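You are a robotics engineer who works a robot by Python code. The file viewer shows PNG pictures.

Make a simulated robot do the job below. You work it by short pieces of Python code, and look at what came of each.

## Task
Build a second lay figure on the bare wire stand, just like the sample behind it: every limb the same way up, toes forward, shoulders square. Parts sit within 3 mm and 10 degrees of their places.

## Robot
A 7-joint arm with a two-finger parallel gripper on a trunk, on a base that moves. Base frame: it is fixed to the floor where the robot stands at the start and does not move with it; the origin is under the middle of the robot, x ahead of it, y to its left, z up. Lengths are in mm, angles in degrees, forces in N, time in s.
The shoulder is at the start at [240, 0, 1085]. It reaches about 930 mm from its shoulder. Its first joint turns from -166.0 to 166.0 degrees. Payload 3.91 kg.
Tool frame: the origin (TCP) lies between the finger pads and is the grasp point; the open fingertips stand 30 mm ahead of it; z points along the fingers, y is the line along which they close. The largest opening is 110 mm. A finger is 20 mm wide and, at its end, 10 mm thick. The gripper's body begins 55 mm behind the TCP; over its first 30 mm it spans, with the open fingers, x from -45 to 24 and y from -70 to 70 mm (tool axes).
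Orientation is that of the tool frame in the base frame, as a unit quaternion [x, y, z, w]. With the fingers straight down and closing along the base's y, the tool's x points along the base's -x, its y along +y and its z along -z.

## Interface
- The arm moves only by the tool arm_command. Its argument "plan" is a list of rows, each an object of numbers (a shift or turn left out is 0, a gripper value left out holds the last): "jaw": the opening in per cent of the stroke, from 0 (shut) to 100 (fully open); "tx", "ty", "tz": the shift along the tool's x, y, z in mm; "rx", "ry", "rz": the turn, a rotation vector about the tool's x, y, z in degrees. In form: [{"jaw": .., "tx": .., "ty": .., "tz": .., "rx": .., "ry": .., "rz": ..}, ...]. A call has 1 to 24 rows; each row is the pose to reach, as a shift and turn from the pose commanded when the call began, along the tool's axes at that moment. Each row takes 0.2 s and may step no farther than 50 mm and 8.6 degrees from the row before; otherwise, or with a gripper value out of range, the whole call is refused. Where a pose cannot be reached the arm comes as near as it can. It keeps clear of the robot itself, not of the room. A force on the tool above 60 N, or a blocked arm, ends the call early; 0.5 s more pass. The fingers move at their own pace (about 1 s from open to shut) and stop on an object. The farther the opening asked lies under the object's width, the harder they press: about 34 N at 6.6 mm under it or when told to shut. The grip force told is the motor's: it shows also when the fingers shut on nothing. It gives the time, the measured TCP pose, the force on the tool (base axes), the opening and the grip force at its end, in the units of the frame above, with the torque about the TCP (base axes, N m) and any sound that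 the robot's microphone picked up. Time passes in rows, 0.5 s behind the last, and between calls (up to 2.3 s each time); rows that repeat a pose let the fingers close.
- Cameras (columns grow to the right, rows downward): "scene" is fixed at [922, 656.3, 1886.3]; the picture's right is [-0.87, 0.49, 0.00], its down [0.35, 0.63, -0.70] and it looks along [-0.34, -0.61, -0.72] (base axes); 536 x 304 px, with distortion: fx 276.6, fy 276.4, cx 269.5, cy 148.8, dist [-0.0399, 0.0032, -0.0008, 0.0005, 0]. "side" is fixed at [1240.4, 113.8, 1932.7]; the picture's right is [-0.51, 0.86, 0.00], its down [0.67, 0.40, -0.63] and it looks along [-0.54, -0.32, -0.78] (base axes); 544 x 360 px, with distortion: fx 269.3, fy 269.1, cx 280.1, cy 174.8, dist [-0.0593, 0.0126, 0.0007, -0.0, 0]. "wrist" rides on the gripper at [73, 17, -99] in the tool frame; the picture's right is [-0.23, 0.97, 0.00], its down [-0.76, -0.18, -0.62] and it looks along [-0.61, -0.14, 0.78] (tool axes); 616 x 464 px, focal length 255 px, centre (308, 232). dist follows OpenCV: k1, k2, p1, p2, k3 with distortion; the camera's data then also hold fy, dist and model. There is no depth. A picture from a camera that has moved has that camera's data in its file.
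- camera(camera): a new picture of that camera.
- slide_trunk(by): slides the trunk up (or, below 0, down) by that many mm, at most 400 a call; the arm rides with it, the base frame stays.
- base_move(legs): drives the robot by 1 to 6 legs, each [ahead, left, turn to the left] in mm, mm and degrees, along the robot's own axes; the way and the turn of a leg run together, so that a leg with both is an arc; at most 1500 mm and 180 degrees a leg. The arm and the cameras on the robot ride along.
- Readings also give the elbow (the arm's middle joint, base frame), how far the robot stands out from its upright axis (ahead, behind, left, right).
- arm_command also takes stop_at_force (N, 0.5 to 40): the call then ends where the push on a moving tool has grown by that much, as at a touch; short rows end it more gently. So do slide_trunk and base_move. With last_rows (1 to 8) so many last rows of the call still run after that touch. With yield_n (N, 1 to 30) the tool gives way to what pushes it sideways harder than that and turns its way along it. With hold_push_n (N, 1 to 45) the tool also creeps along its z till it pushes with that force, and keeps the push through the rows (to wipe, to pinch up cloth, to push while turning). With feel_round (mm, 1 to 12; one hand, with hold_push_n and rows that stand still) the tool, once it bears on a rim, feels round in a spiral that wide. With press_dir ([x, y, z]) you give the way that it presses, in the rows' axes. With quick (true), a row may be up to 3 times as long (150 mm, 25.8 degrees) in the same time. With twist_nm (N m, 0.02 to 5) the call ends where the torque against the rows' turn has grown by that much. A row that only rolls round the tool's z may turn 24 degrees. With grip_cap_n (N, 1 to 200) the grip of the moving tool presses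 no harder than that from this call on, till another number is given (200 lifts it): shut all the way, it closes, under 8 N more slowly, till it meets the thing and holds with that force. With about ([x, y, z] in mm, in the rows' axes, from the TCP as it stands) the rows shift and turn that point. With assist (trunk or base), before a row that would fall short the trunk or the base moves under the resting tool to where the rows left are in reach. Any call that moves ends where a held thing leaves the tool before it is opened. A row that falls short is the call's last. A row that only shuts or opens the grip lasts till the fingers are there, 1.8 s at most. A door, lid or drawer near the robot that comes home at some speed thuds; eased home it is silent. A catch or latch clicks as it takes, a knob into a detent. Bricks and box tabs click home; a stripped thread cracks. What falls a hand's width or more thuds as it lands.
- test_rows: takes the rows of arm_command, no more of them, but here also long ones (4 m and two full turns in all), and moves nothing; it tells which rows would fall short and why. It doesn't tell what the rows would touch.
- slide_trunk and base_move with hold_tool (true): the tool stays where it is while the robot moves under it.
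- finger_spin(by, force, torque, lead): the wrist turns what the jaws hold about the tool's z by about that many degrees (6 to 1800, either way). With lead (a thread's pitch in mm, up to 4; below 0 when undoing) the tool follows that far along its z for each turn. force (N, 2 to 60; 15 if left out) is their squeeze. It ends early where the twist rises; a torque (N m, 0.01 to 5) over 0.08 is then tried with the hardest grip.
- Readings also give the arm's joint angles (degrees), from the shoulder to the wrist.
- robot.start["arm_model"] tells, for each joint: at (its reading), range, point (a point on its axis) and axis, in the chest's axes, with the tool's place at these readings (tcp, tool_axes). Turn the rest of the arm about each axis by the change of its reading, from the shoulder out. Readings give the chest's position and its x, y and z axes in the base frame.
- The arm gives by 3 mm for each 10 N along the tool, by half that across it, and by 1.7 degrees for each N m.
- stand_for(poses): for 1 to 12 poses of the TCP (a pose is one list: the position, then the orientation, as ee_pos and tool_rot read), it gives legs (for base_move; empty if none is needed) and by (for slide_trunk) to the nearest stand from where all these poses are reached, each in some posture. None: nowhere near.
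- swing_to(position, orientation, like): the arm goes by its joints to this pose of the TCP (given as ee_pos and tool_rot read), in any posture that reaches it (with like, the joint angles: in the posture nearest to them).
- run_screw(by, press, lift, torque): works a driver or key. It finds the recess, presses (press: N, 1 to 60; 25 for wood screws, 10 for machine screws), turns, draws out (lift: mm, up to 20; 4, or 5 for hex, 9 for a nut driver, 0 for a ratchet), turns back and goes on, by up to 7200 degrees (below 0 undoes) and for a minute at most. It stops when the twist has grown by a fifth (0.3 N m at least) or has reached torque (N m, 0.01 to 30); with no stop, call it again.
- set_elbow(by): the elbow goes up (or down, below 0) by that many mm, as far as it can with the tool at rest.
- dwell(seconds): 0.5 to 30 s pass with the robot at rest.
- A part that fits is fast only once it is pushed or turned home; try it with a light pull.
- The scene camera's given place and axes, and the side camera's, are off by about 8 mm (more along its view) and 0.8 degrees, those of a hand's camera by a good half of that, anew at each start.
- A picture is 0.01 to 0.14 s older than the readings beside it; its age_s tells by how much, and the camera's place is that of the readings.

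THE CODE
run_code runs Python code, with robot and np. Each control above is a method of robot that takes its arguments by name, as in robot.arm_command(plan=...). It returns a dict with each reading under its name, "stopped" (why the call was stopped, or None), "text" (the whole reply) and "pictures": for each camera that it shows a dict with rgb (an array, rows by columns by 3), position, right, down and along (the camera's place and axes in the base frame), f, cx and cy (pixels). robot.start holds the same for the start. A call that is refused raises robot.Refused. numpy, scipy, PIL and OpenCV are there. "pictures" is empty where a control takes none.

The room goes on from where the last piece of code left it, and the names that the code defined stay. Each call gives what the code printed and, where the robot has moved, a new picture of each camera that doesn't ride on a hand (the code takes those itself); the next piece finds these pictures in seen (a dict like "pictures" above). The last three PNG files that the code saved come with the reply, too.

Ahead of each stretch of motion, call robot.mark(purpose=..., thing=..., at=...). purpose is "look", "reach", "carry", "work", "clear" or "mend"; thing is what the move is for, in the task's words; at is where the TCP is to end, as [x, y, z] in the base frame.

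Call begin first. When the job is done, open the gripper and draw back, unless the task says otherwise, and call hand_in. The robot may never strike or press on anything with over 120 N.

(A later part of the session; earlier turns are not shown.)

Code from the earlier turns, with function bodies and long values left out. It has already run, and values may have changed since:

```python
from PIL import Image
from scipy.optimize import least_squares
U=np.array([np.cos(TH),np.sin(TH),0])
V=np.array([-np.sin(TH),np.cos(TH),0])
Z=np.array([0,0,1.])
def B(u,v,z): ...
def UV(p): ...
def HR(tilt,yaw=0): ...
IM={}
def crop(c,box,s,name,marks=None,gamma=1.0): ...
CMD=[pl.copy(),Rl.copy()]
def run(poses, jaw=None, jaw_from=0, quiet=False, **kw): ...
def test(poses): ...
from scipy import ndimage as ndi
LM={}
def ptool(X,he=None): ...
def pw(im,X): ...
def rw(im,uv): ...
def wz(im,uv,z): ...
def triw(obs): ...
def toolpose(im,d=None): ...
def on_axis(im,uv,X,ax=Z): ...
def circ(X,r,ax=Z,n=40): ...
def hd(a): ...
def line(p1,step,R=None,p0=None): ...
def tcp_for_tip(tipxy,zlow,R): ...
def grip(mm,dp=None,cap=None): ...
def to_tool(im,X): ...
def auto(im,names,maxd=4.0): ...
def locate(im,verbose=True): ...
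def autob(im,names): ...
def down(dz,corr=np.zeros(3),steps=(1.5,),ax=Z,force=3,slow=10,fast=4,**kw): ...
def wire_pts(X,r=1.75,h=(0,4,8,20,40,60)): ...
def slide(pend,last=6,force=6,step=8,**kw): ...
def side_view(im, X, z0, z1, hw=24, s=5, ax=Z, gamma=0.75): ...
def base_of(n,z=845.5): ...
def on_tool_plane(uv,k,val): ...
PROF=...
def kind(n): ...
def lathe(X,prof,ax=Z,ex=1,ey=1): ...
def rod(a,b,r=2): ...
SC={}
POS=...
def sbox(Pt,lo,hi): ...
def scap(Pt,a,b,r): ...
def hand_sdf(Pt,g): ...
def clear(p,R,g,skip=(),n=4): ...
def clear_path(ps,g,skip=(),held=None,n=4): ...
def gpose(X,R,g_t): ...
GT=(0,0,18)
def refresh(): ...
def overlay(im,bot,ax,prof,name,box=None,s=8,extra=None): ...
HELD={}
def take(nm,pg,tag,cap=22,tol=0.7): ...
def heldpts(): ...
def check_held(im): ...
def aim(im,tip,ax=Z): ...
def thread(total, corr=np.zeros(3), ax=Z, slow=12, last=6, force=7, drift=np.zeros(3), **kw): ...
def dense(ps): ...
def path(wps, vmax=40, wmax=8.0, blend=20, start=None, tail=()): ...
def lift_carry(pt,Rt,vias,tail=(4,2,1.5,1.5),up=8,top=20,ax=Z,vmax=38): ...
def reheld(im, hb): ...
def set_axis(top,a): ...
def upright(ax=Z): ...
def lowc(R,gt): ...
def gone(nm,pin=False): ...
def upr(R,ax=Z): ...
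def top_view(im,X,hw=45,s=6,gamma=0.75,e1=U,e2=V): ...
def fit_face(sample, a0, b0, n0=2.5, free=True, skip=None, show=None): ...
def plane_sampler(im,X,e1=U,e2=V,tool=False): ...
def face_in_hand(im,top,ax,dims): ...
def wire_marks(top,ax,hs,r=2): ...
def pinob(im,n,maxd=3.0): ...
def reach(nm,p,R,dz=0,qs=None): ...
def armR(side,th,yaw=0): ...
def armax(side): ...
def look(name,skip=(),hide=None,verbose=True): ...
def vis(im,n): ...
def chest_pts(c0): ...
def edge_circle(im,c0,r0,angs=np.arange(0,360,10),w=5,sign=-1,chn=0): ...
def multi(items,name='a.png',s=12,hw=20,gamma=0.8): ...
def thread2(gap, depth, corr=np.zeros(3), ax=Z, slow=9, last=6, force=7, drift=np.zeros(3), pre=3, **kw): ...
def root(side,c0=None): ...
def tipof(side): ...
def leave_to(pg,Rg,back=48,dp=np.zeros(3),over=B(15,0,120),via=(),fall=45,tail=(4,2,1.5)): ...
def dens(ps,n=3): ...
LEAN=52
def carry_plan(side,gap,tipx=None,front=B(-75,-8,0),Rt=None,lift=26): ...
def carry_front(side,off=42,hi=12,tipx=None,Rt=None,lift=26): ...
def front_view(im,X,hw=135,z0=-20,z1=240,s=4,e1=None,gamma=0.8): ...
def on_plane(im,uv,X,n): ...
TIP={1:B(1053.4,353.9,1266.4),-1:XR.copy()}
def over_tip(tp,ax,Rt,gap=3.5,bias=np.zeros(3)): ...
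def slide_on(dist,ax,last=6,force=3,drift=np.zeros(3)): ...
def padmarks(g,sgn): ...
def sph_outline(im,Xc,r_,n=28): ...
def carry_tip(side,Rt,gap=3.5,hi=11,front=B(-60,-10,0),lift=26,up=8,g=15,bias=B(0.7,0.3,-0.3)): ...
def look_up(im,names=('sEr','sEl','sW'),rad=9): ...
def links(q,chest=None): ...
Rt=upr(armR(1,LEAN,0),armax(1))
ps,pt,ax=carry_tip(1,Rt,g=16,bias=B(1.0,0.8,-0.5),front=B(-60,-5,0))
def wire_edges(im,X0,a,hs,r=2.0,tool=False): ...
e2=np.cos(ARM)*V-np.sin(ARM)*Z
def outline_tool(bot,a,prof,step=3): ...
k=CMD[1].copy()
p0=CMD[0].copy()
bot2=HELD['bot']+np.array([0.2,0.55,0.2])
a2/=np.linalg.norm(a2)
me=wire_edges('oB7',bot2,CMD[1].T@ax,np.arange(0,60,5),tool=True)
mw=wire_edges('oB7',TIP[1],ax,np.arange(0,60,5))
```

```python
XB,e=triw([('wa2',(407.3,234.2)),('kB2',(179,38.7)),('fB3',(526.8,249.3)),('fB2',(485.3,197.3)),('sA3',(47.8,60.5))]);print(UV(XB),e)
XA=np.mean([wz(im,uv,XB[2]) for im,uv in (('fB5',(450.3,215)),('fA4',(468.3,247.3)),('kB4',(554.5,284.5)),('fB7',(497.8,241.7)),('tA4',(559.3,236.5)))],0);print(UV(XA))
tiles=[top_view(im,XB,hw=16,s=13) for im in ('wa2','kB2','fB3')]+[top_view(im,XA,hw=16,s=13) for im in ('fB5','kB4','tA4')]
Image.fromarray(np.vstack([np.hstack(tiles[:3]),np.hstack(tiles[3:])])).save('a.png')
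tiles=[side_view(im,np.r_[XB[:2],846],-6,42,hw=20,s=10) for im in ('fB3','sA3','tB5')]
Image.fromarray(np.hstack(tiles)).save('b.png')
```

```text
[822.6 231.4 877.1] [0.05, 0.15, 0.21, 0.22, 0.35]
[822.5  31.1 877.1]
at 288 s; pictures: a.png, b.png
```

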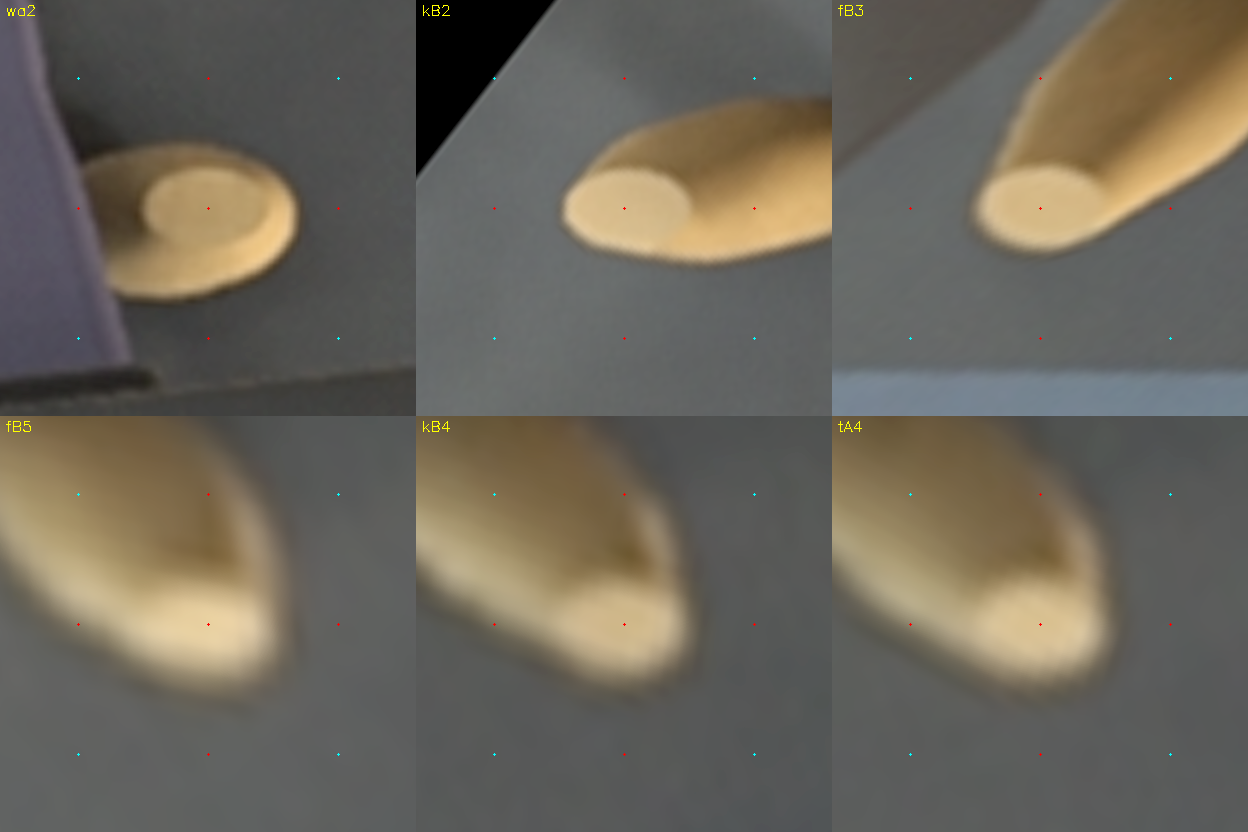

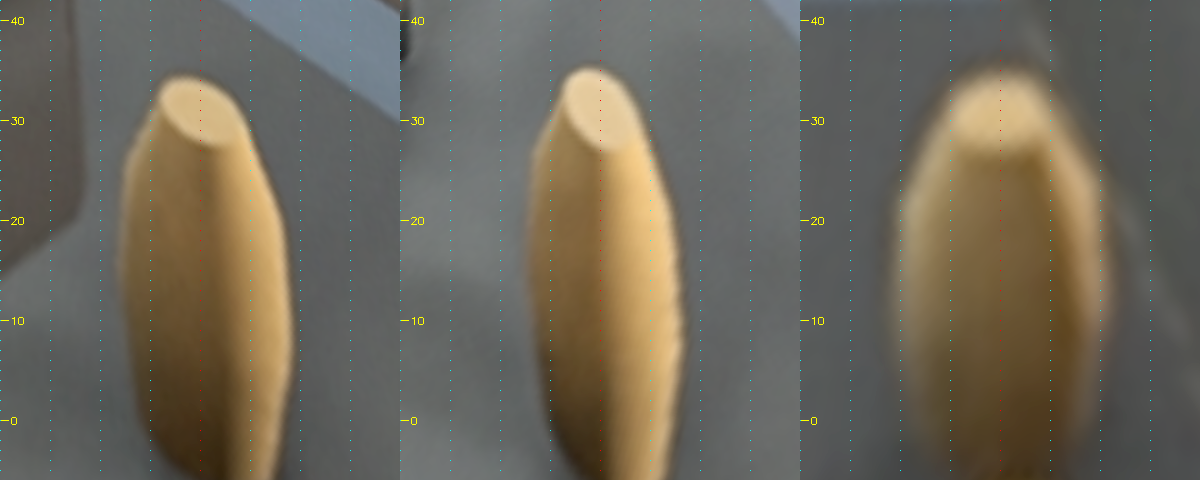

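```python
PROF['hand']=[(0,7.5),(6,9.6),(13,10.6),(22,9),(31.3,5)]
LM['handB']=XB;LM['handA']=XA
for n in ('handA','handB'):
    POS[n]=np.r_[LM[n][:2],845.8];SC[n]=lathe(POS[n],PROF['hand'],ex=0.62)
nm='handB'
for th in (52,48):
    Rg=HR(th,0);pg=gpose(POS[nm]+19*Z,Rg,GT)
    qn=np.array([-77.9,70.2,104.2,119.6,149.5,46.7,-47.4]);q=reach(str(th),pg,Rg,75)
    print(clear(pg,Rg,34,skip=('mat',nm),n=2),POS[nm][2]+19+lowc(Rg,np.array(GT,float)))
Rg=HR(50,0);pg=gpose(POS[nm]+19*Z,Rg,GT)
A_,B_=leave_to(pg+B(-0.6,0,0.4),Rg,dp=0*ax,back=45)
print(clear_path(dens([(CMD[0],CMD[1])]+A_+B_[:2]),27));print(clear_path(dens(B_[1:]),34,skip=('mat',)));test(A_+B_)
print([UV(p).round(0).tolist() for p,R in A_+B_])
```

```text
52 75 [-88.  70. 110. 129. 153.  47. -48.] err 0.0 elbow [ 326.9  397.4 1031.6] d 375
[(19.8, 'pin3', 'finger'), (20.8, 'pin4', 'finger')] 849.5319547600249
48 75 [-85.  73. 108. 128. 148.  49. -47.] err 0.0 elbow [ 341.2  404.4 1048.7] d 378
[(19.9, 'pin3', 'finger'), (21.0, 'pin4', 'finger')] 849.3389844689198
[(3.9, 'foreL', 'finger', 0), (9.4, 'elbowL', 'finger', 0), (10.3, 'chestF', 'finger', 0), (17.0, 'upperL', 'finger', 0)]
[(6.6, 'handB', 'finger', 36), (19.9, 'pin3', 'finger', 37), (21.1, 'pin4', 'finger', 37), (46.8, 'pin_upperB', 'finger', 45)]
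every row is in reach
[[1034.0, 342.0, 1243.0], [1030.0, 344.0, 1246.0], [1022.0, 347.0, 1252.0], [1006.0, 351.0, 1258.0], [985.0, 342.0, 1239.0], [964.0, 328.0, 1207.0], [942.0, 313.0, 1174.0], [920.0, 298.0, 1142.0], [899.0, 283.0, 1110.0], [877.0, 268.0, 1077.0], [855.0, 253.0, 1045.0], [834.0, 239.0, 1013.0], [820.0, 232.0, 981.0], [814.0, 231.0, 950.0], [809.0, 231.0, 922.0], [808.0, 231.0, 907.0], [808.0, 231.0, 893.0], [808.0, 231.0, 884.0], [808.0, 231.0, 880.0], [808.0, 231.0, 878.0], [808.0, 231.0, 877.0]]
at 288 s; pictures: scene, side
```

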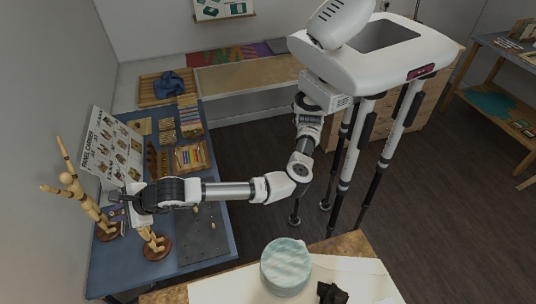

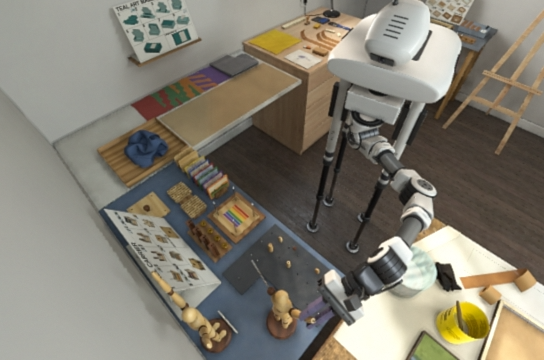

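```python
robot.mark(purpose='clear',thing='left forearm',at=A_[-1][0].round(0).tolist())
grip(27)
r=run(A_,quiet=True)
robot.mark(purpose='reach',thing='left hand',at=pg.round(0).tolist())
r=run(B_,jaw=34,jaw_from=2)
assert not r['stopped']
p,R=look('hB2');print('true-goal',UV(p-pg),'low',p[2]+lowc(R,np.zeros(3)))
def ell(X,a,b,e1,e2_,n=24):
    t=np.linspace(0,2*np.pi,n,endpoint=False);return X+a*np.outer(np.cos(t),e1)+b*np.outer(np.sin(t),e2_)
m=np.vstack([pw('hB2',ell(POS[nm]+h*Z,r_,0.62*r_,V,U)) for h,r_ in PROF['hand'][::2]])
crop(IM['hB2'],(250,160,350,245),11,'a.png',marks=m,gamma=0.7)
crop(IM['hB2'],(0,0,616,330),2,'b.png',gamma=0.8)
```

```text
t 288.3 stop None uvz [1039.1  340.6 1240. ] F [-0.6  0.4 -0.2] M [0.0, -0.01, 0.02] grip 27.3 0.1 q [-52.   97.6  70.9  63.4  70.7  56.  -12. ] elbow [ 540.2  364.2 1224.8] chest [258.0, -14.7, 1165.1]
    ['mean force: [-0.19, 0.14, 0.0]', "joints allow a turn about the tool's z of: [180.0, -180.0]"]
t 293.4 stop None uvz [809.4 231.  874.9] F [0.  0.2 0.6] M [0.04, -0.02, -0.03] grip 34.0 0.0 q [-85.1  76.3 111.3 128.2 152.4  45.  -53.6] elbow [ 343.5  410.5 1069. ] chest [259.3, -16.6, 1166.4]
    ["joints allow a turn about the tool's z of: [250.0, -210.0]"]
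   meas-cmd [ 1.2 -0.4 -1.9] [-0.24, -0.06, 0.03]
hB2 true-cmd [-0.35, -0.45, -1.63] rot [-0.11, -0.04, -0.01] {'foreA': 0.1, 'elbowA': 0.1, 'pin_sB': 0.4, 'pin_tB': 0.5, 'pinA': 0.7}
true-goal [-1.  -0.4 -1.2] low 848.218906200153
at 293 s; pictures: scene, side, a.png, b.png
```

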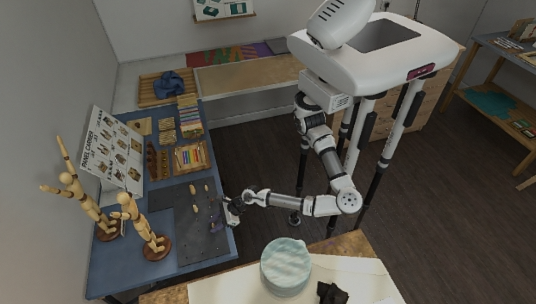

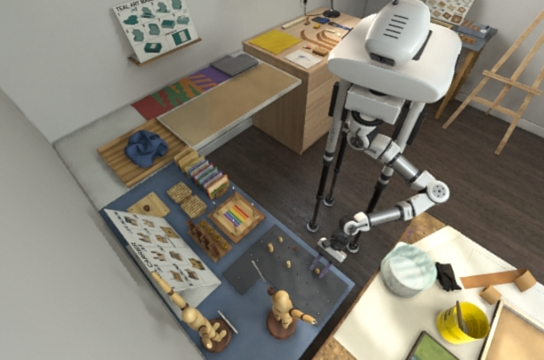

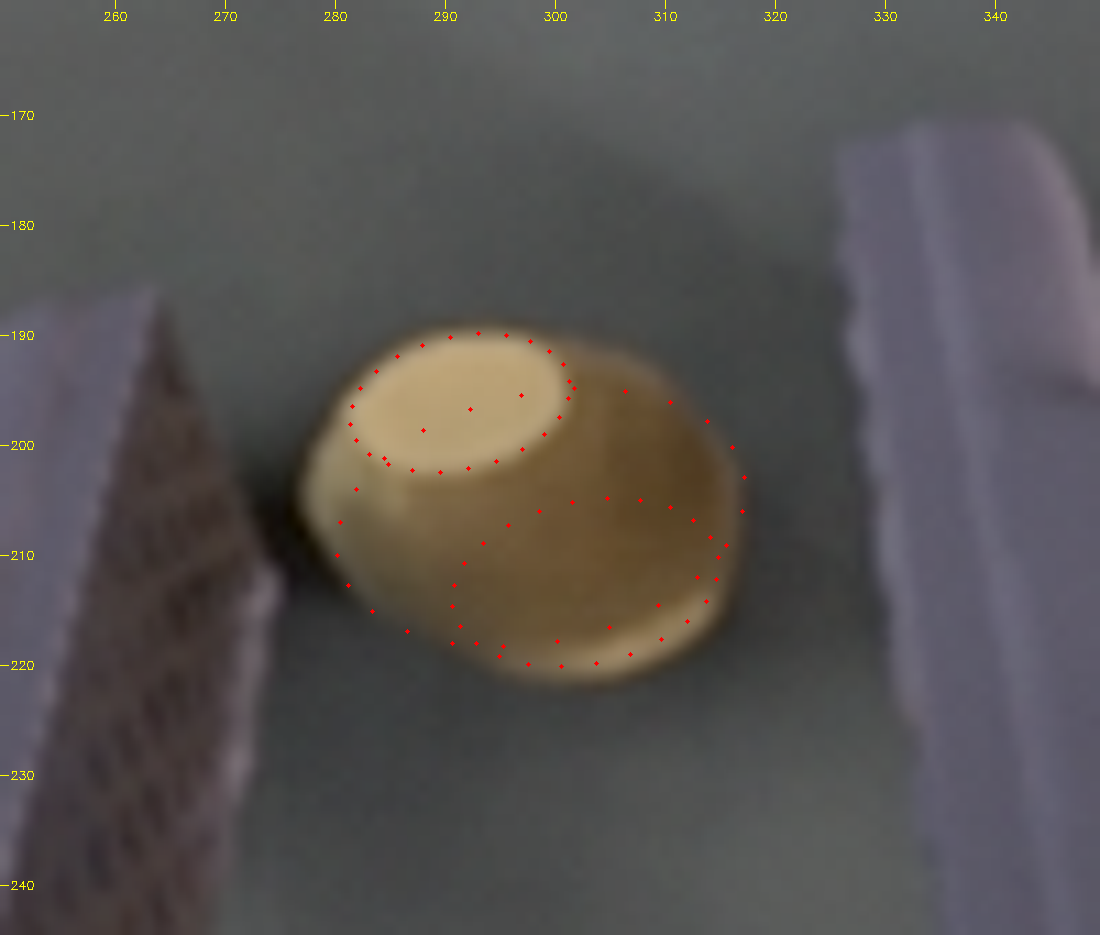

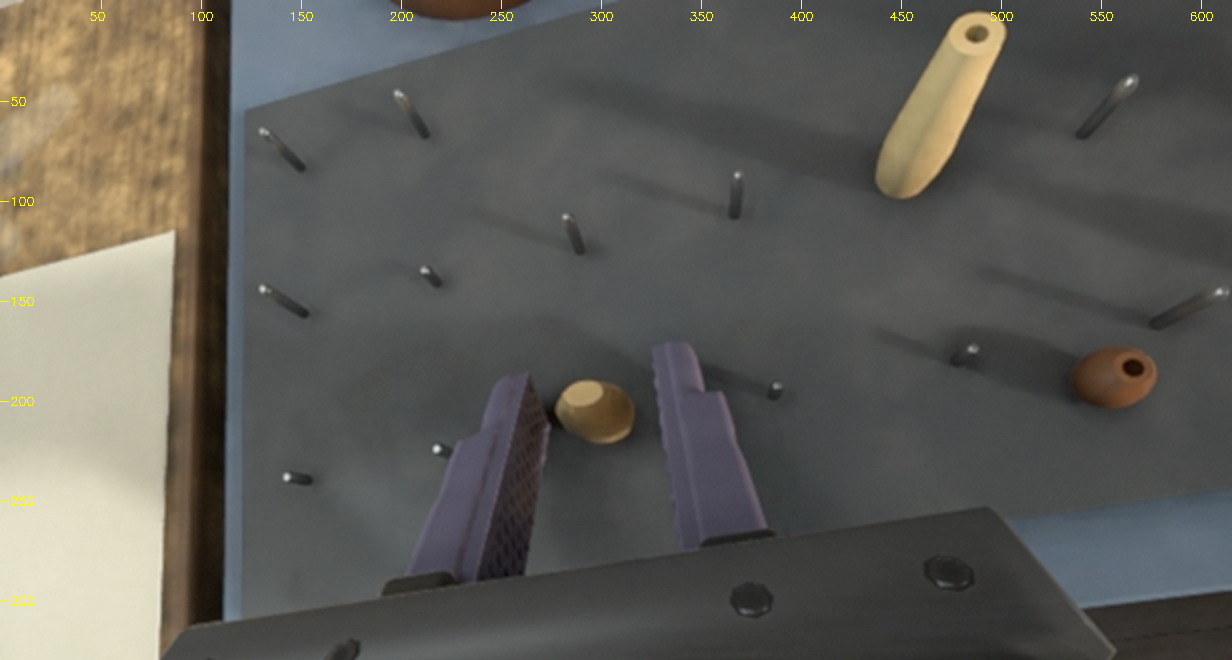

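```python
grip(0,dp=B(0.3,0.2,0.8),cap=22)
p,R=look('hB3')
def bright_centre(im,uv,rx=12,ry=9):
    g=IM[im]['rgb'][:,:,0].astype(float);s=4
    yy,xx=np.mgrid[-ry*s:ry*s+1,-rx*s:rx*s+1]/s
    v=ndi.map_coordinates(g,[yy+uv[1],xx+uv[0]],order=3);c=v[ry*s,rx*s]
    lab,_=ndi.label(v>c*0.88);mk=lab==lab[ry*s,rx*s];w=mk.astype(float)
    cx,cy=(w*xx).sum()/w.sum(),(w*yy).sum()/w.sum()
    return np.array([uv[0]+cx,uv[1]+cy]),w.sum()/s/s
for im in ('hB2','hB3'):
    b,ar=bright_centre(im,pw(im,LM[nm]));print(im,b,pw(im,LM[nm]),ar)
m=np.vstack([pw('hB3',ell(POS[nm]+h*Z,r_,0.62*r_,V,U)) for h,r_ in PROF['hand'][::2]])
crop(IM['hB3'],(250,160,350,245),11,'a.png',marks=m,gamma=0.7)
print((LM[nm]-p)@R,(POS[nm]-p)@R)
```

```text
t 294.7 stop None uvz [809.4 231.9 875.2] F [ 0.1 -1.  -1.2] M [0.01, 0.01, 0.02] grip 19.1 20.6 q [-84.8  77.2 111.4 128.3 152.3  44.6 -54.5] elbow [ 345.7  408.8 1074.3] chest [259.7, -15.7, 1163.7]
    ["joints allow a turn about the tool's z of: [250.0, -190.0]"]
hB3 true-cmd [-0.28, 0.25, -1.88] rot [-0.09, -0.01, 0.01] {'foreA': 0.1, 'elbowA': 0.2, 'pin_sB': 0.3, 'pin_tB': 0.1, 'pinA': 0.3}
hB2 [291.  196.4] [291.3 196.1] 170.5625
hB3 [291.4 197.1] [293.4 196.8] 163.5625
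[10.3  0.5 10.1] [-13.7   0.4  30.2]
at 295 s; pictures: scene, side, a.png
```

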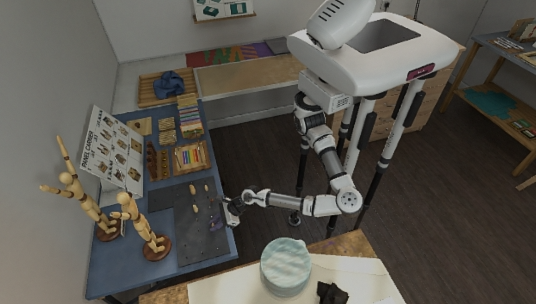

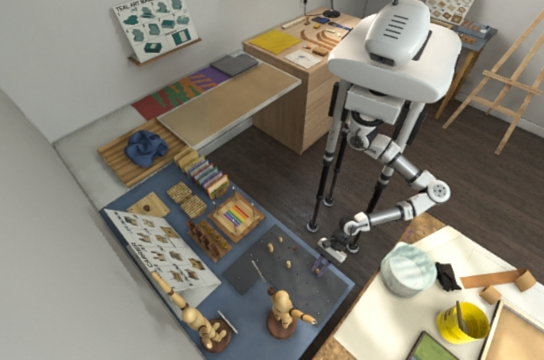

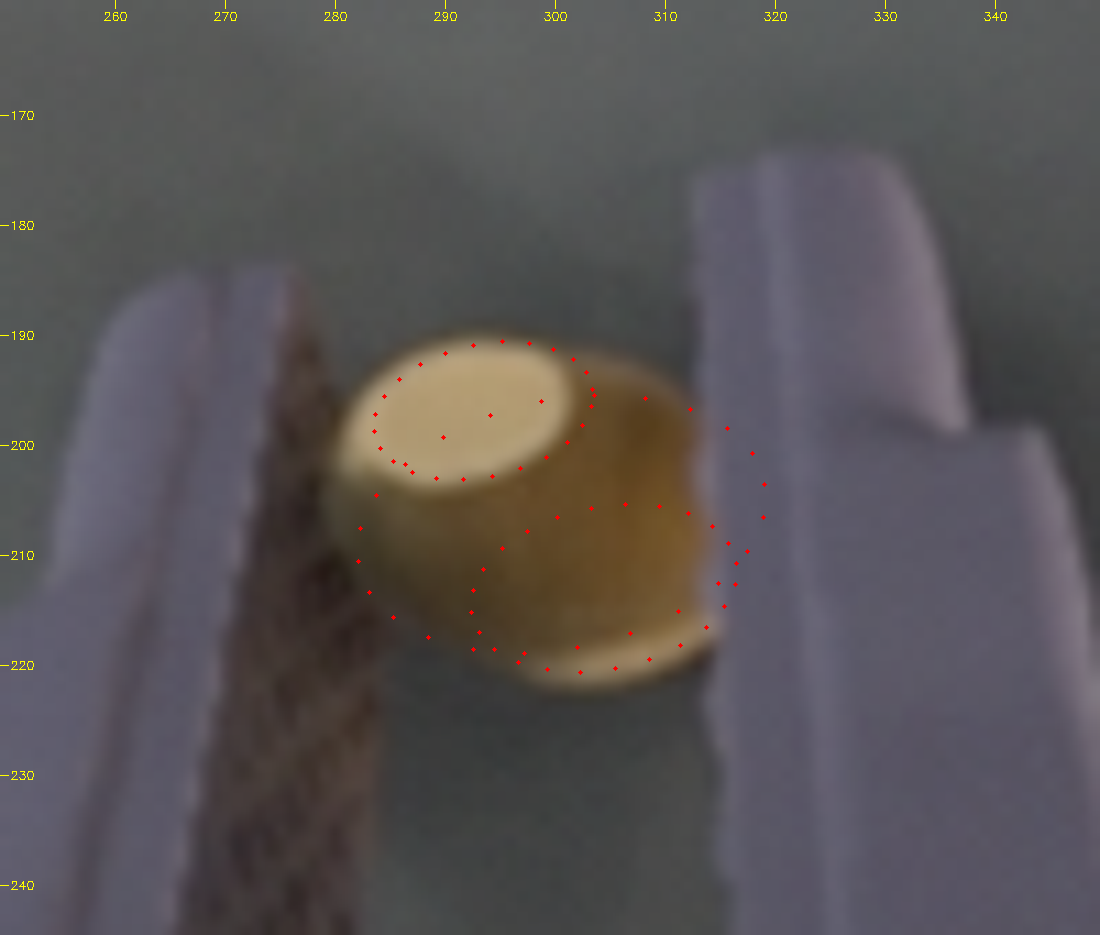

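```python
top=np.array([10.3,-0.35,10.1]);bot=np.array([-13.7,0.25,30.2]);a=(top-bot)/np.linalg.norm(top-bot)
HELD.clear();HELD.update(nm=nm,ax=a,top=top,bot=bot,H=31.3,uv=np.array([291.4,197.1]),r=5.5)
gone(nm,True)
Rt=upr(armR(1,50,0),armax(1))
BIAS=0.7*U+0.5*e2
ps,pt,ax=carry_tip(1,Rt,g=19,bias=BIAS,front=B(-60,-5,0),hi=13)
robot.mark(purpose='carry',thing='left hand onto its wire',at=(root(1)+110*ax-Rt@HELD['bot']).round(0).tolist())
r=run(ps)
look_up('hB4');print(bright_centre('hB4',HELD['uv']))
def arm_marks(im,side,parts=(('fore',66.8),)):
    a=armax(side);p,R=toolpose(im);out=[]
    for k_,h in parts: out.append(outline_tool((root(side)+h*a-p)@R,R.T@a,PROF[k_],5))
    return np.vstack(out+[wire_edges(im,TIP[side],a,np.arange(0,15,4))])
crop(IM['hB4'],(0,0,616,330),2,'b.png',gamma=0.8,marks=pw('hB4',np.array([LM[n] for n in ('tipR','sEr','sEl','sW')])))
multi([('hB4',pw('hB4',LM['tipR']),pw('hB4',LM['tipR'])),('hB4',(302,215),arm_marks('hB4',1))],s=11,hw=28,gamma=0.6)
lat,al=aim('hB4',TIP[1],ax)
```

```text
23 [(5.6, 'chestF', 'held', 66), (18.9, 'foreL', 'held', 66), (27.6, 'pin3', 'finger', 0), (28.4, 'pin4', 'finger', 0)]
every row is in reach
[[-73.0, -8.0, -13.0], [-52.0, 0.0, 9.0], [-32.0, 4.0, 13.0], [-12.0, 6.0, 14.0], [-1.0, 5.0, 11.0], [-1.0, 4.0, 8.0], [-1.0, 3.0, 6.0], [-1.0, 2.0, 5.0], [-1.0, 1.0, 3.0]]
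t 299.7 stop None uvz [1037.5  368.9 1294.1] F [-0.3 -0.1  0. ] M [-0.02, 0.0, -0.01] grip 18.9 19.8 q [-47.  104.3  71.3  48.3  65.   64.5  -3.5] elbow [ 563.   342.7 1270.9] chest [258.9, -16.5, 1170.3]
    ["joints allow a turn about the tool's z of: [170.0, -180.0]"]
   meas-cmd [-0.8  0.  -2.2] [0.12, -0.27, 0.2]
hB4 true-cmd [0.57, 0.41, -1.47] rot [0.15, -0.15, 0.23] {'sEr': 0.4, 'sEl': 0.1, 'sW': 0.5}
(array([291.7, 197.1]), np.float64(162.375))
tip - bottom: lateral [0.03, -0.6, 0.32] along -2.5 axis [-0.4, 46.7, 88.4]
at 300 s; pictures: scene, side, b.png, a.png
```

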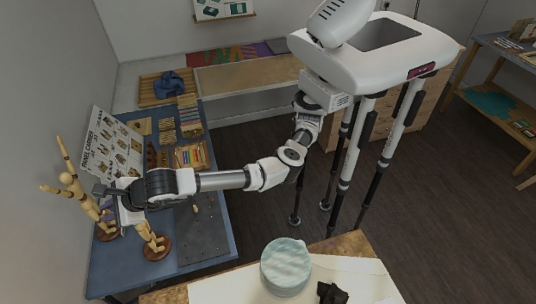

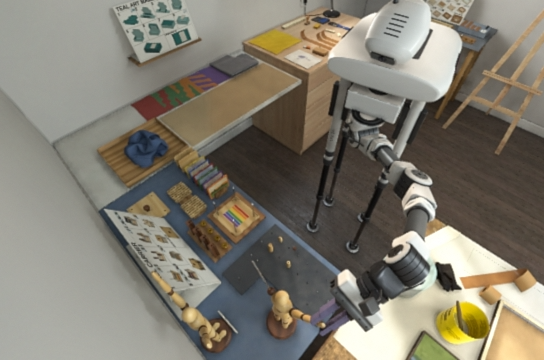

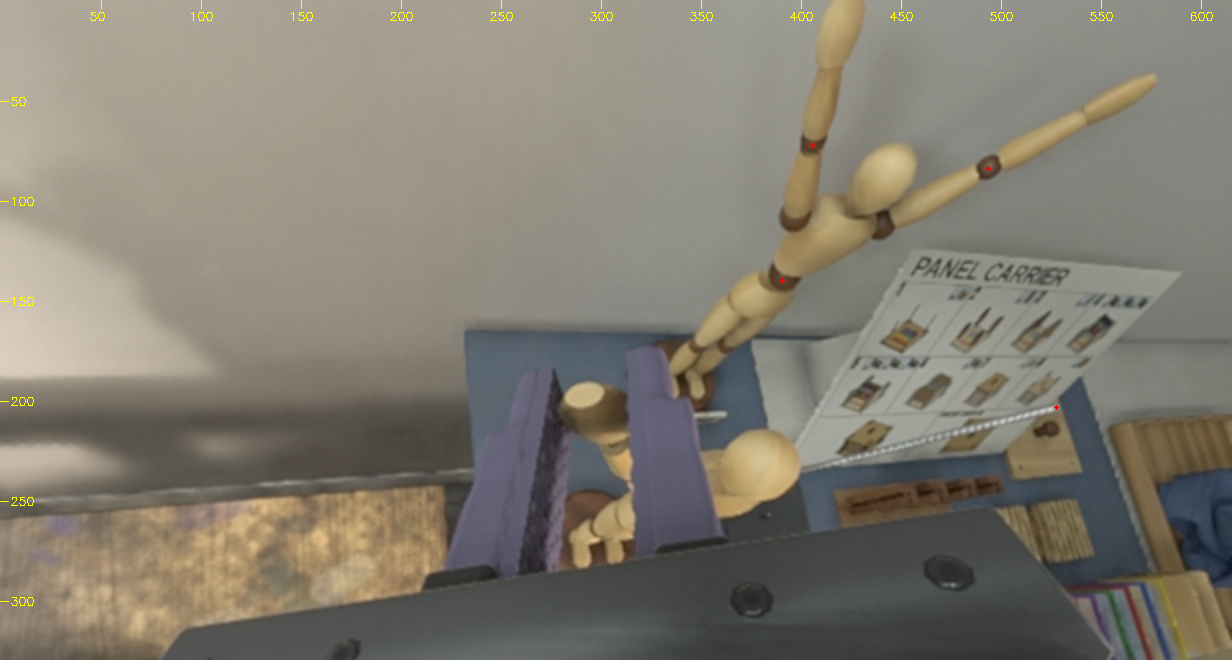

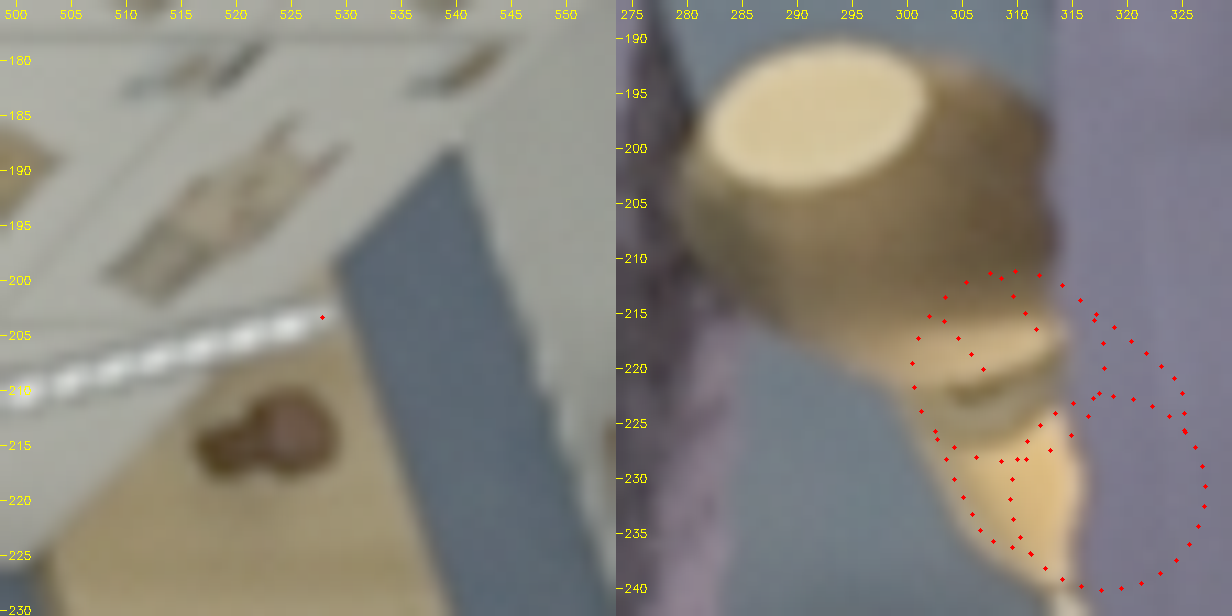

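```python
r=thread2(2.5,16.2,corr=0.25*U,ax=ax,force=2.5,pre=2.5,slow=10.5,last=6)
look_up('hB5');print(bright_centre('hB5',HELD['uv']))
crop(IM['hB5'],(0,0,616,330),2,'b.png',gamma=0.8,marks=pw('hB5',np.array([LM[n] for n in ('tipR','sEr','sEl','sW')])))
multi([('hB5',pw('hB5',LM['tipR']),pw('hB5',LM['tipR'])),('hB5',(302,215),arm_marks('hB5',1))],s=11,hw=28,gamma=0.6)
p,R=toolpose('hB5');print('bottom over root',(p+R@HELD['bot']-root(1))@ax)
```

```text
t 301.6 stop stopped in row 7: the force on the tool changed by as much as was asked; the commanded pose now lies on the row's line, as far along as the tool got uvz [1038.2  365.9 1292.2] F [0.2 0.9 0.1] M [0.0, 0.0, 0.0] grip 18.9 19.4 q [-47.2 104.2  71.4  49.3  65.1  64.1  -4.1] elbow [ 558.7  341.3 1270.4] chest [258.7, -16.5, 1170.3]
    ["joints allow a turn about the tool's z of: [170.0, -180.0]", "stopped in row 7: the force on the tool changed by as much as was asked; the commanded pose now lies on the row's line, as far along as the tool got"]
   meas-cmd [0. 0. 0.] [-0.0, -0.0, -0.0]
on the wire by 2.5
bottom at [1053.   352.8 1265.3]
hB5 true-cmd [0.4, 0.01, 0.53] rot [0.05, -0.15, 0.19] {'sEr': 0.3, 'sEl': 0.3, 'sW': 0.4}
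(array([291.6, 197.1]), np.float64(161.8125))
bottom over root 124.2266093146689
at 302 s; pictures: scene, side, b.png, a.png
```

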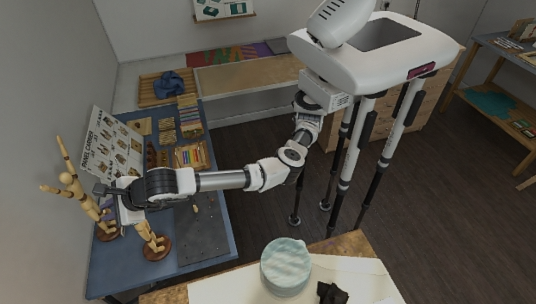

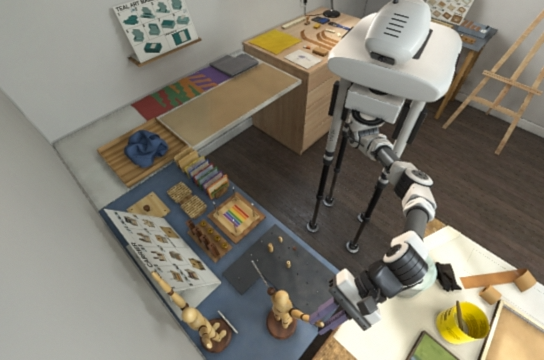

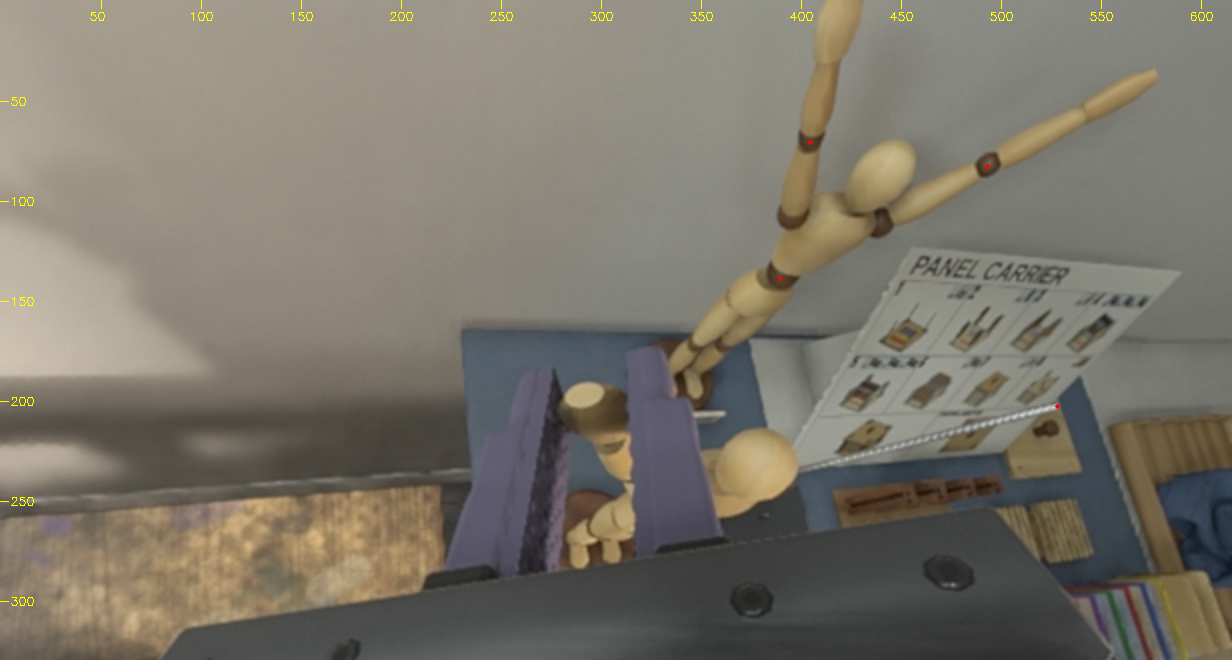

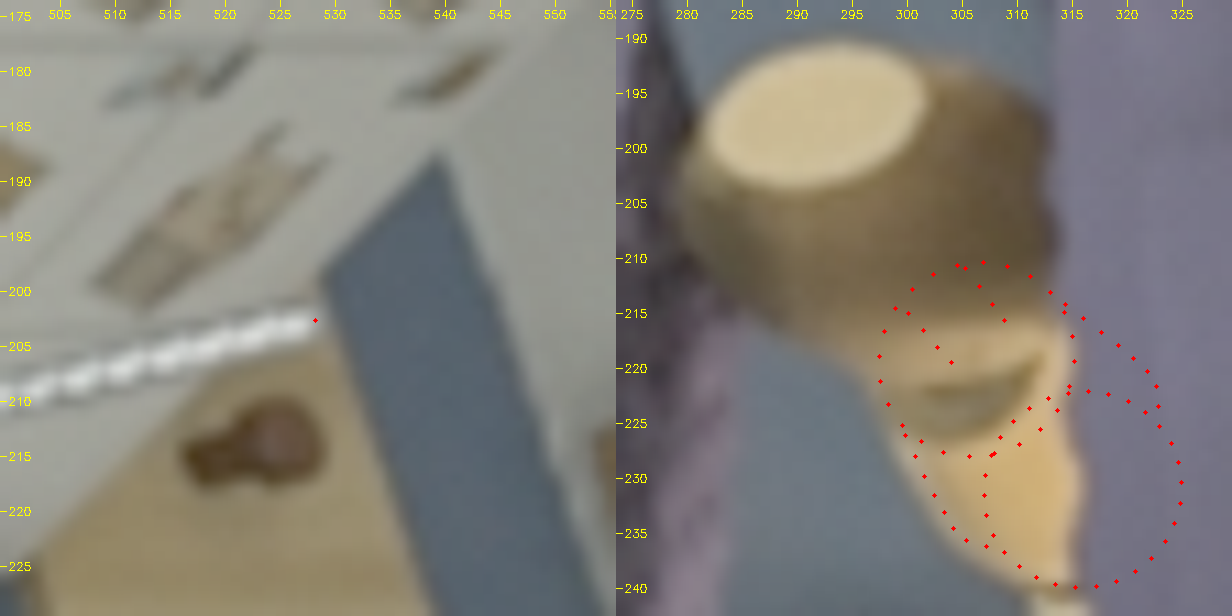

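```python
def aligned_marks(im,gap,prot=15.0):
    a=toolpose(im)[1].T@ax;c_=HELD['bot']-a*(gap+prot)
    return np.vstack([ptool(circ(c_,5.75,a,28)),outline_tool(c_-42.8*a,a,PROF['fore'],5)[:18]])
robot.mark(purpose='mend',thing='left hand: lift off the wire tip and centre it',at=(CMD[0]+3.5*ax).round(0).tolist())
k=CMD[1].copy();p0=CMD[0].copy()
r=run([(p0+2.8*ax,k),(p0+4.8*ax+1.1*e2,k),(p0+4.0*ax+1.1*e2,k)])
look_up('hB6');print(bright_centre('hB6',HELD['uv']))
lat,al=aim('hB6',TIP[1],ax)
multi([('hB4',(305,220),aligned_marks('hB4',2.5)),('hB5',(305,220),aligned_marks('hB5',-1)),('hB6',(305,220),aligned_marks('hB6',-al))],s=11,hw=19,gamma=0.7)
```

```text
t 302.8 stop None uvz [1040.1  370.5 1293.6] F [ 0.   0.  -0.6] M [0.02, 0.03, -0.03] grip 18.9 19.6 q [-46.6 104.3  71.3  47.5  64.9  64.7  -3. ] elbow [ 562.8  340.9 1270. ] chest [258.9, -16.4, 1170.3]
    ["joints allow a turn about the tool's z of: [170.0, -180.0]"]
   meas-cmd [ 1.5  1.1 -1.3] [0.12, -0.27, 0.2]
hB6 true-cmd [1.8, 0.9, -0.57] rot [0.08, -0.16, 0.19] {'sEr': 0.2, 'sEl': 0.1, 'sW': 0.5}
(array([291.7, 197.1]), np.float64(162.9375))
tip - bottom: lateral [-1.46, -1.55, 0.82] along -2.5 axis [-0.4, 46.8, 88.4]
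at 303 s; pictures: scene, side, a.png
```

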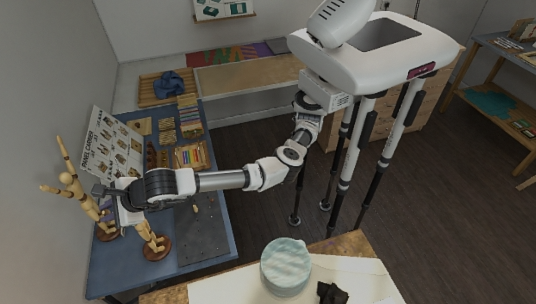

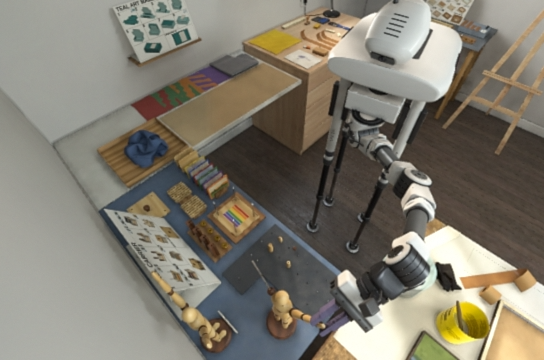

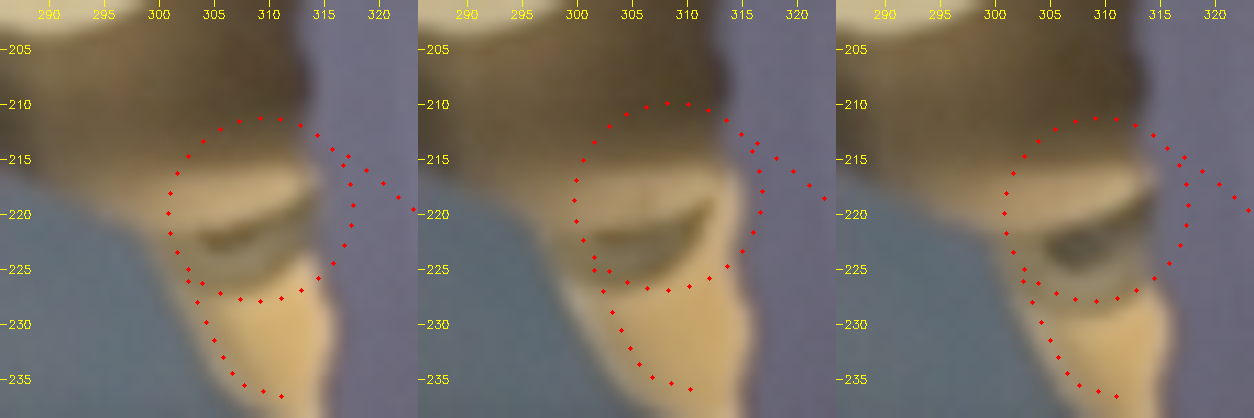

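```python
def off_from(im,uv,dist,e2v):
    R=toolpose(im)[1];a=R.T@ax;c_=HELD['bot']-a*dist
    f=lambda x:ptool(c_+R.T@(x[0]*U+x[1]*e2v))-np.array(uv)
    return least_squares(f,[0,0]).x
for im,uv,d in (('hB4',(306.3,219),17.5),('hB5',(303.8,218.5),14),('hB6',(307.6,221.3),17.5)): print(im,off_from(im,uv,d,e2).round(2))
c_=(307.6,221.3);t=np.linspace(0,6.28,24)
multi([('hB6',(305,222),np.c_[c_[0]+8.3*np.cos(t),c_[1]+8.3*np.sin(t)]),('hB6',(300,208),np.vstack([ptool(ell(HELD['bot']+h*HELD['ax'],r_,0.66*r_,np.array([0,1.,0]),np.cross([0,1.,0],HELD['ax']))) for h,r_ in [(0,8),(13,10.4),(20,10),(31.3,5)]]))],s=13,hw=24,gamma=0.9)
```

```text
hB4 [0.7 1.9]
hB5 [0.5 2.9]
hB6 [-1.   1.2]
at 303 s; pictures: a.png
```

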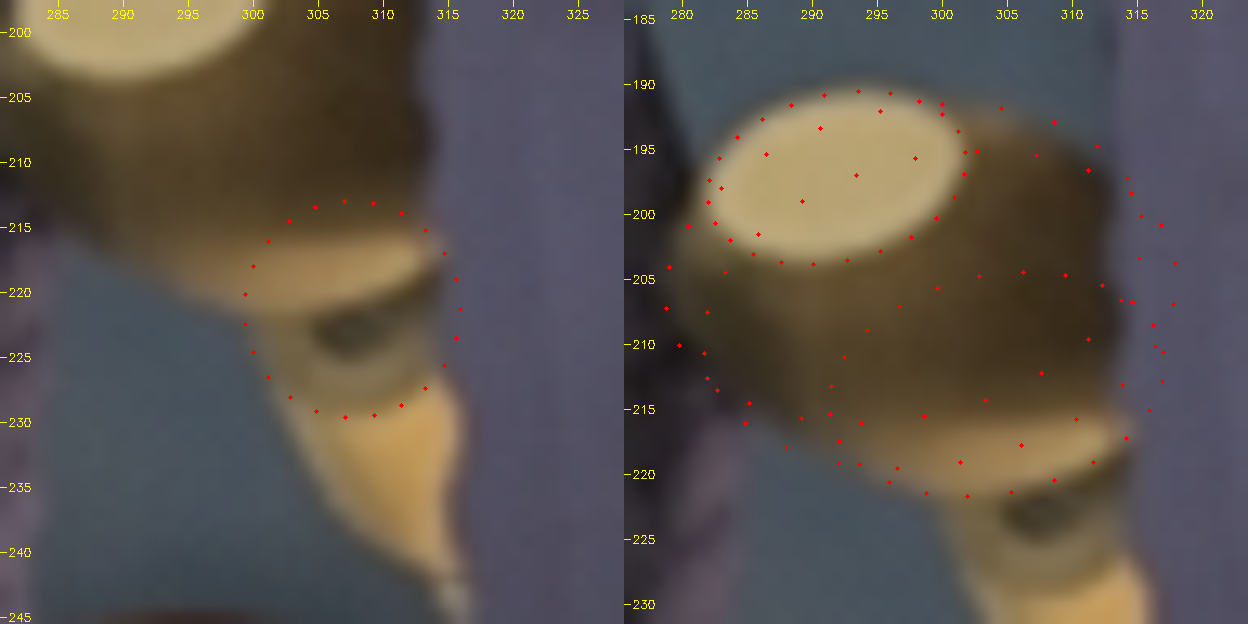

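```python
robot.mark(purpose='carry',thing='left hand onto its wire',at=(CMD[0]-19*ax).round(0).tolist())
r=thread2(3.0,15.8,corr=1.55*e2-0.45*U,ax=ax,force=3,pre=3.0,slow=10.5,last=6)
look_up('hB7');print(bright_centre('hB7',HELD['uv']))
crop(IM['hB7'],(0,0,616,330),2,'b.png',gamma=0.8,marks=pw('hB7',np.array([LM[n] for n in ('tipR','sEr','sEl','sW')])))
multi([('hB7',(302,215),None),('hB7',(302,215),arm_marks('hB7',1))],s=11,hw=28,gamma=0.7)
p,R=toolpose('hB7');print('bottom over root',(p+R@HELD['bot']-root(1))@ax,(p+R@HELD['bot']-root(1))@e2)
```

```text
t 305.5 stop None uvz [1038.9  362.1 1277.3] F [ 0.3  0.1 -0.5] M [-0.06, 0.01, -0.01] grip 18.9 19.4 q [-48.5 102.8  72.   52.5  65.8  62.3  -5.2] elbow [ 552.9  348.8 1260. ] chest [258.8, -16.5, 1170.3]
    ["joints allow a turn about the tool's z of: [180.0, -180.0]"]
   meas-cmd [ 0.8  0.2 -0.2] [0.11, 0.01, 0.25]
bottom at [1052.5  348.1 1251. ]
hB7 true-cmd [1.42, 0.86, 0.47] rot [0.12, -0.05, 0.23] {'sEr': 0.2, 'sEl': 0.1, 'sW': 0.4}
(array([291.7, 197.1]), np.float64(162.5625))
bottom over root 109.75487331535614 2.034422016929969
at 305 s; pictures: scene, side, b.png, a.png
```

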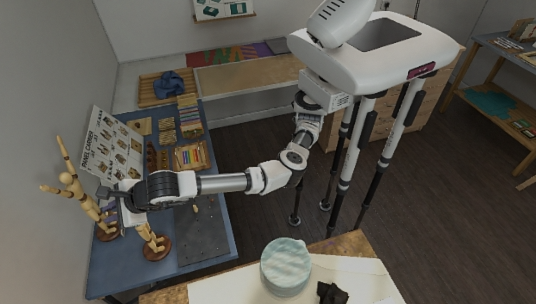

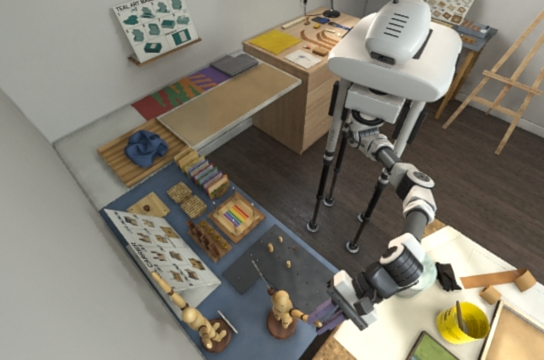

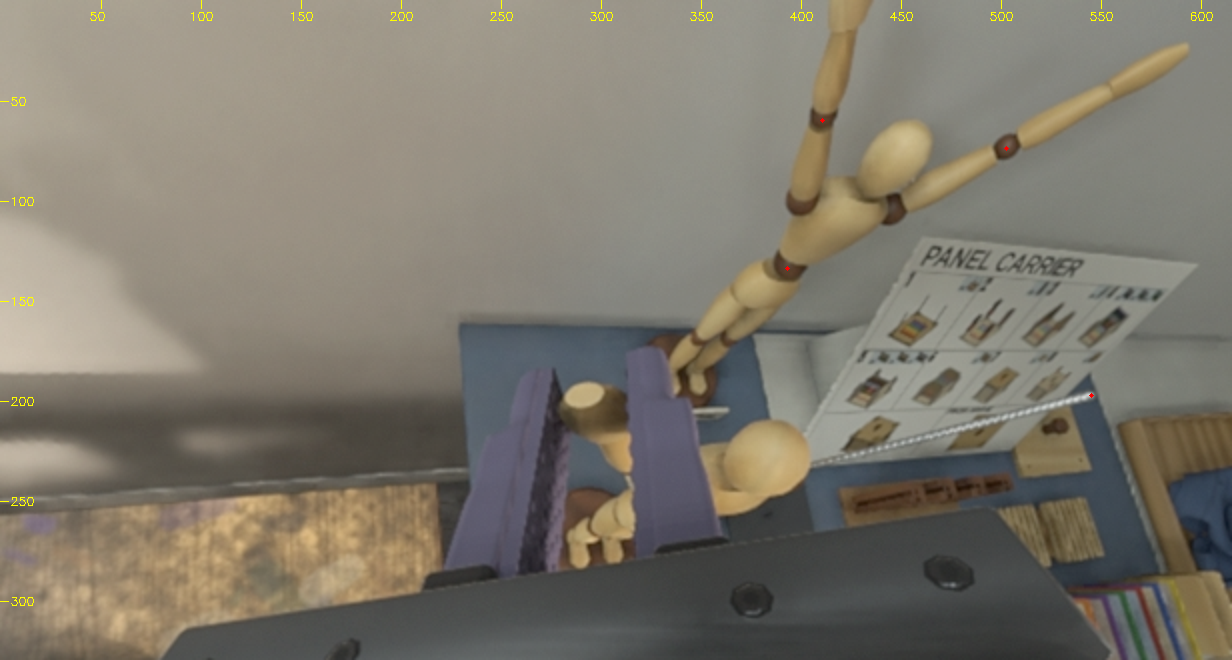

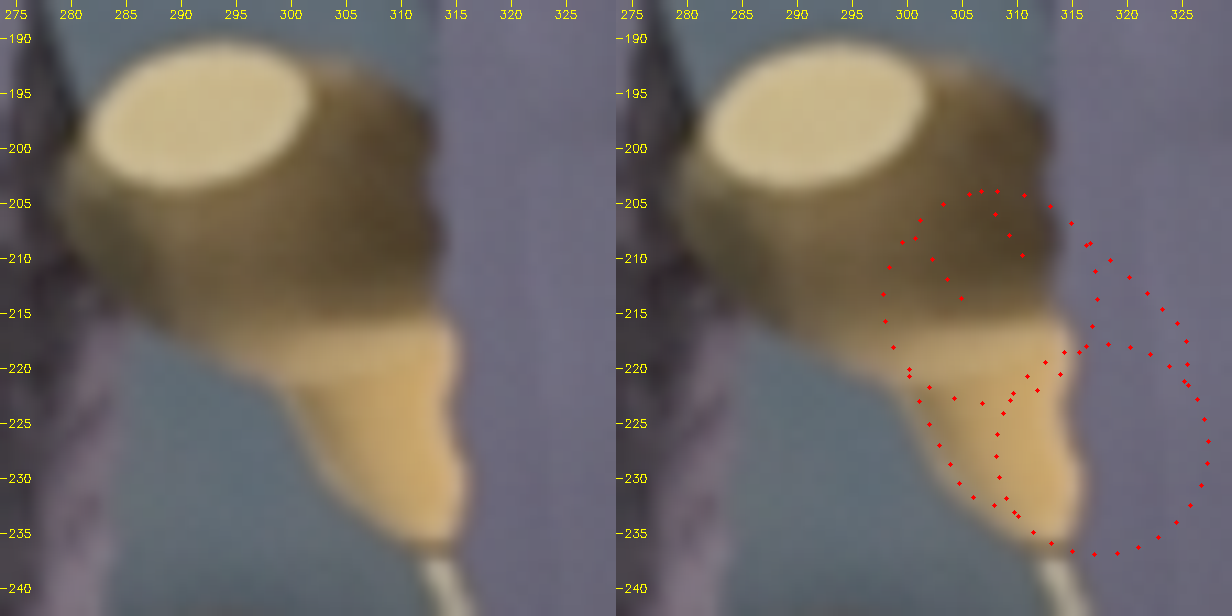

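```python
SC['handL']=lathe(root(1)+109.6*armax(1)+1.5*e2,PROF['hand'],armax(1))
nm='upperA';Rg=HR(LEAN,0);pg=gpose(POS[nm]+20*Z,Rg,GT)
A_,B_=leave_to(pg+B(-0.4,0,0.5),Rg,dp=0*ax,back=45)
c1=clear_path(dens([(CMD[0],CMD[1])]+A_+B_[:2]),32);c2=clear_path(dens(B_[1:]),36,skip=('mat',));print(c1,c2);test(A_+B_)
qn=np.array([-71.9,72.3,104.8,123.3,152.5,53.5,-56.1]);q=reach('g',pg,Rg,75)
print([UV(p).round(0).tolist() for p,R in A_+B_])
```

```text
[(5.4, 'handL', 'finger', 0), (8.8, 'foreL', 'finger', 0), (12.9, 'chestF', 'finger', 0), (44.5, 'elbowL', 'finger', 18)] [(7.3, 'upperA', 'finger', 47), (17.1, 'handA', 'body', 57), (19.0, 'pin_thighA', 'finger', 51), (19.6, 'pin_sA', 'finger', 51)]
would fall short: row 24 (row 24: joint 5 at its end (1 is at the shoulder); short by 3.0 mm and 0.0 degrees; another posture of the arm reaches the last pose; with assist the robot looks for a place from which the rows are in reach)
g 75 [ -41.   94.  120.  126.  164.   63. -103.] err 0.1 elbow [ 593.9  331.8 1169.3] d 389
[[1034.0, 363.0, 1280.0], [1030.0, 365.0, 1283.0], [1022.0, 368.0, 1289.0], [1009.0, 371.0, 1297.0], [997.0, 355.0, 1285.0], [986.0, 326.0, 1260.0], [976.0, 297.0, 1234.0], [966.0, 268.0, 1208.0], [956.0, 240.0, 1183.0], [946.0, 211.0, 1157.0], [936.0, 182.0, 1132.0], [926.0, 153.0, 1106.0], [916.0, 125.0, 1080.0], [905.0, 96.0, 1055.0], [895.0, 67.0, 1029.0], [885.0, 40.0, 1003.0], [878.0, 31.0, 975.0], [872.0, 31.0, 945.0], [868.0, 31.0, 920.0], [868.0, 31.0, 906.0], [868.0, 31.0, 893.0], [868.0, 31.0, 885.0], [868.0, 31.0, 881.0], [868.0, 31.0, 879.0], [868.0, 31.0, 877.0]]
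at 305 s; pictures: scene, side
```

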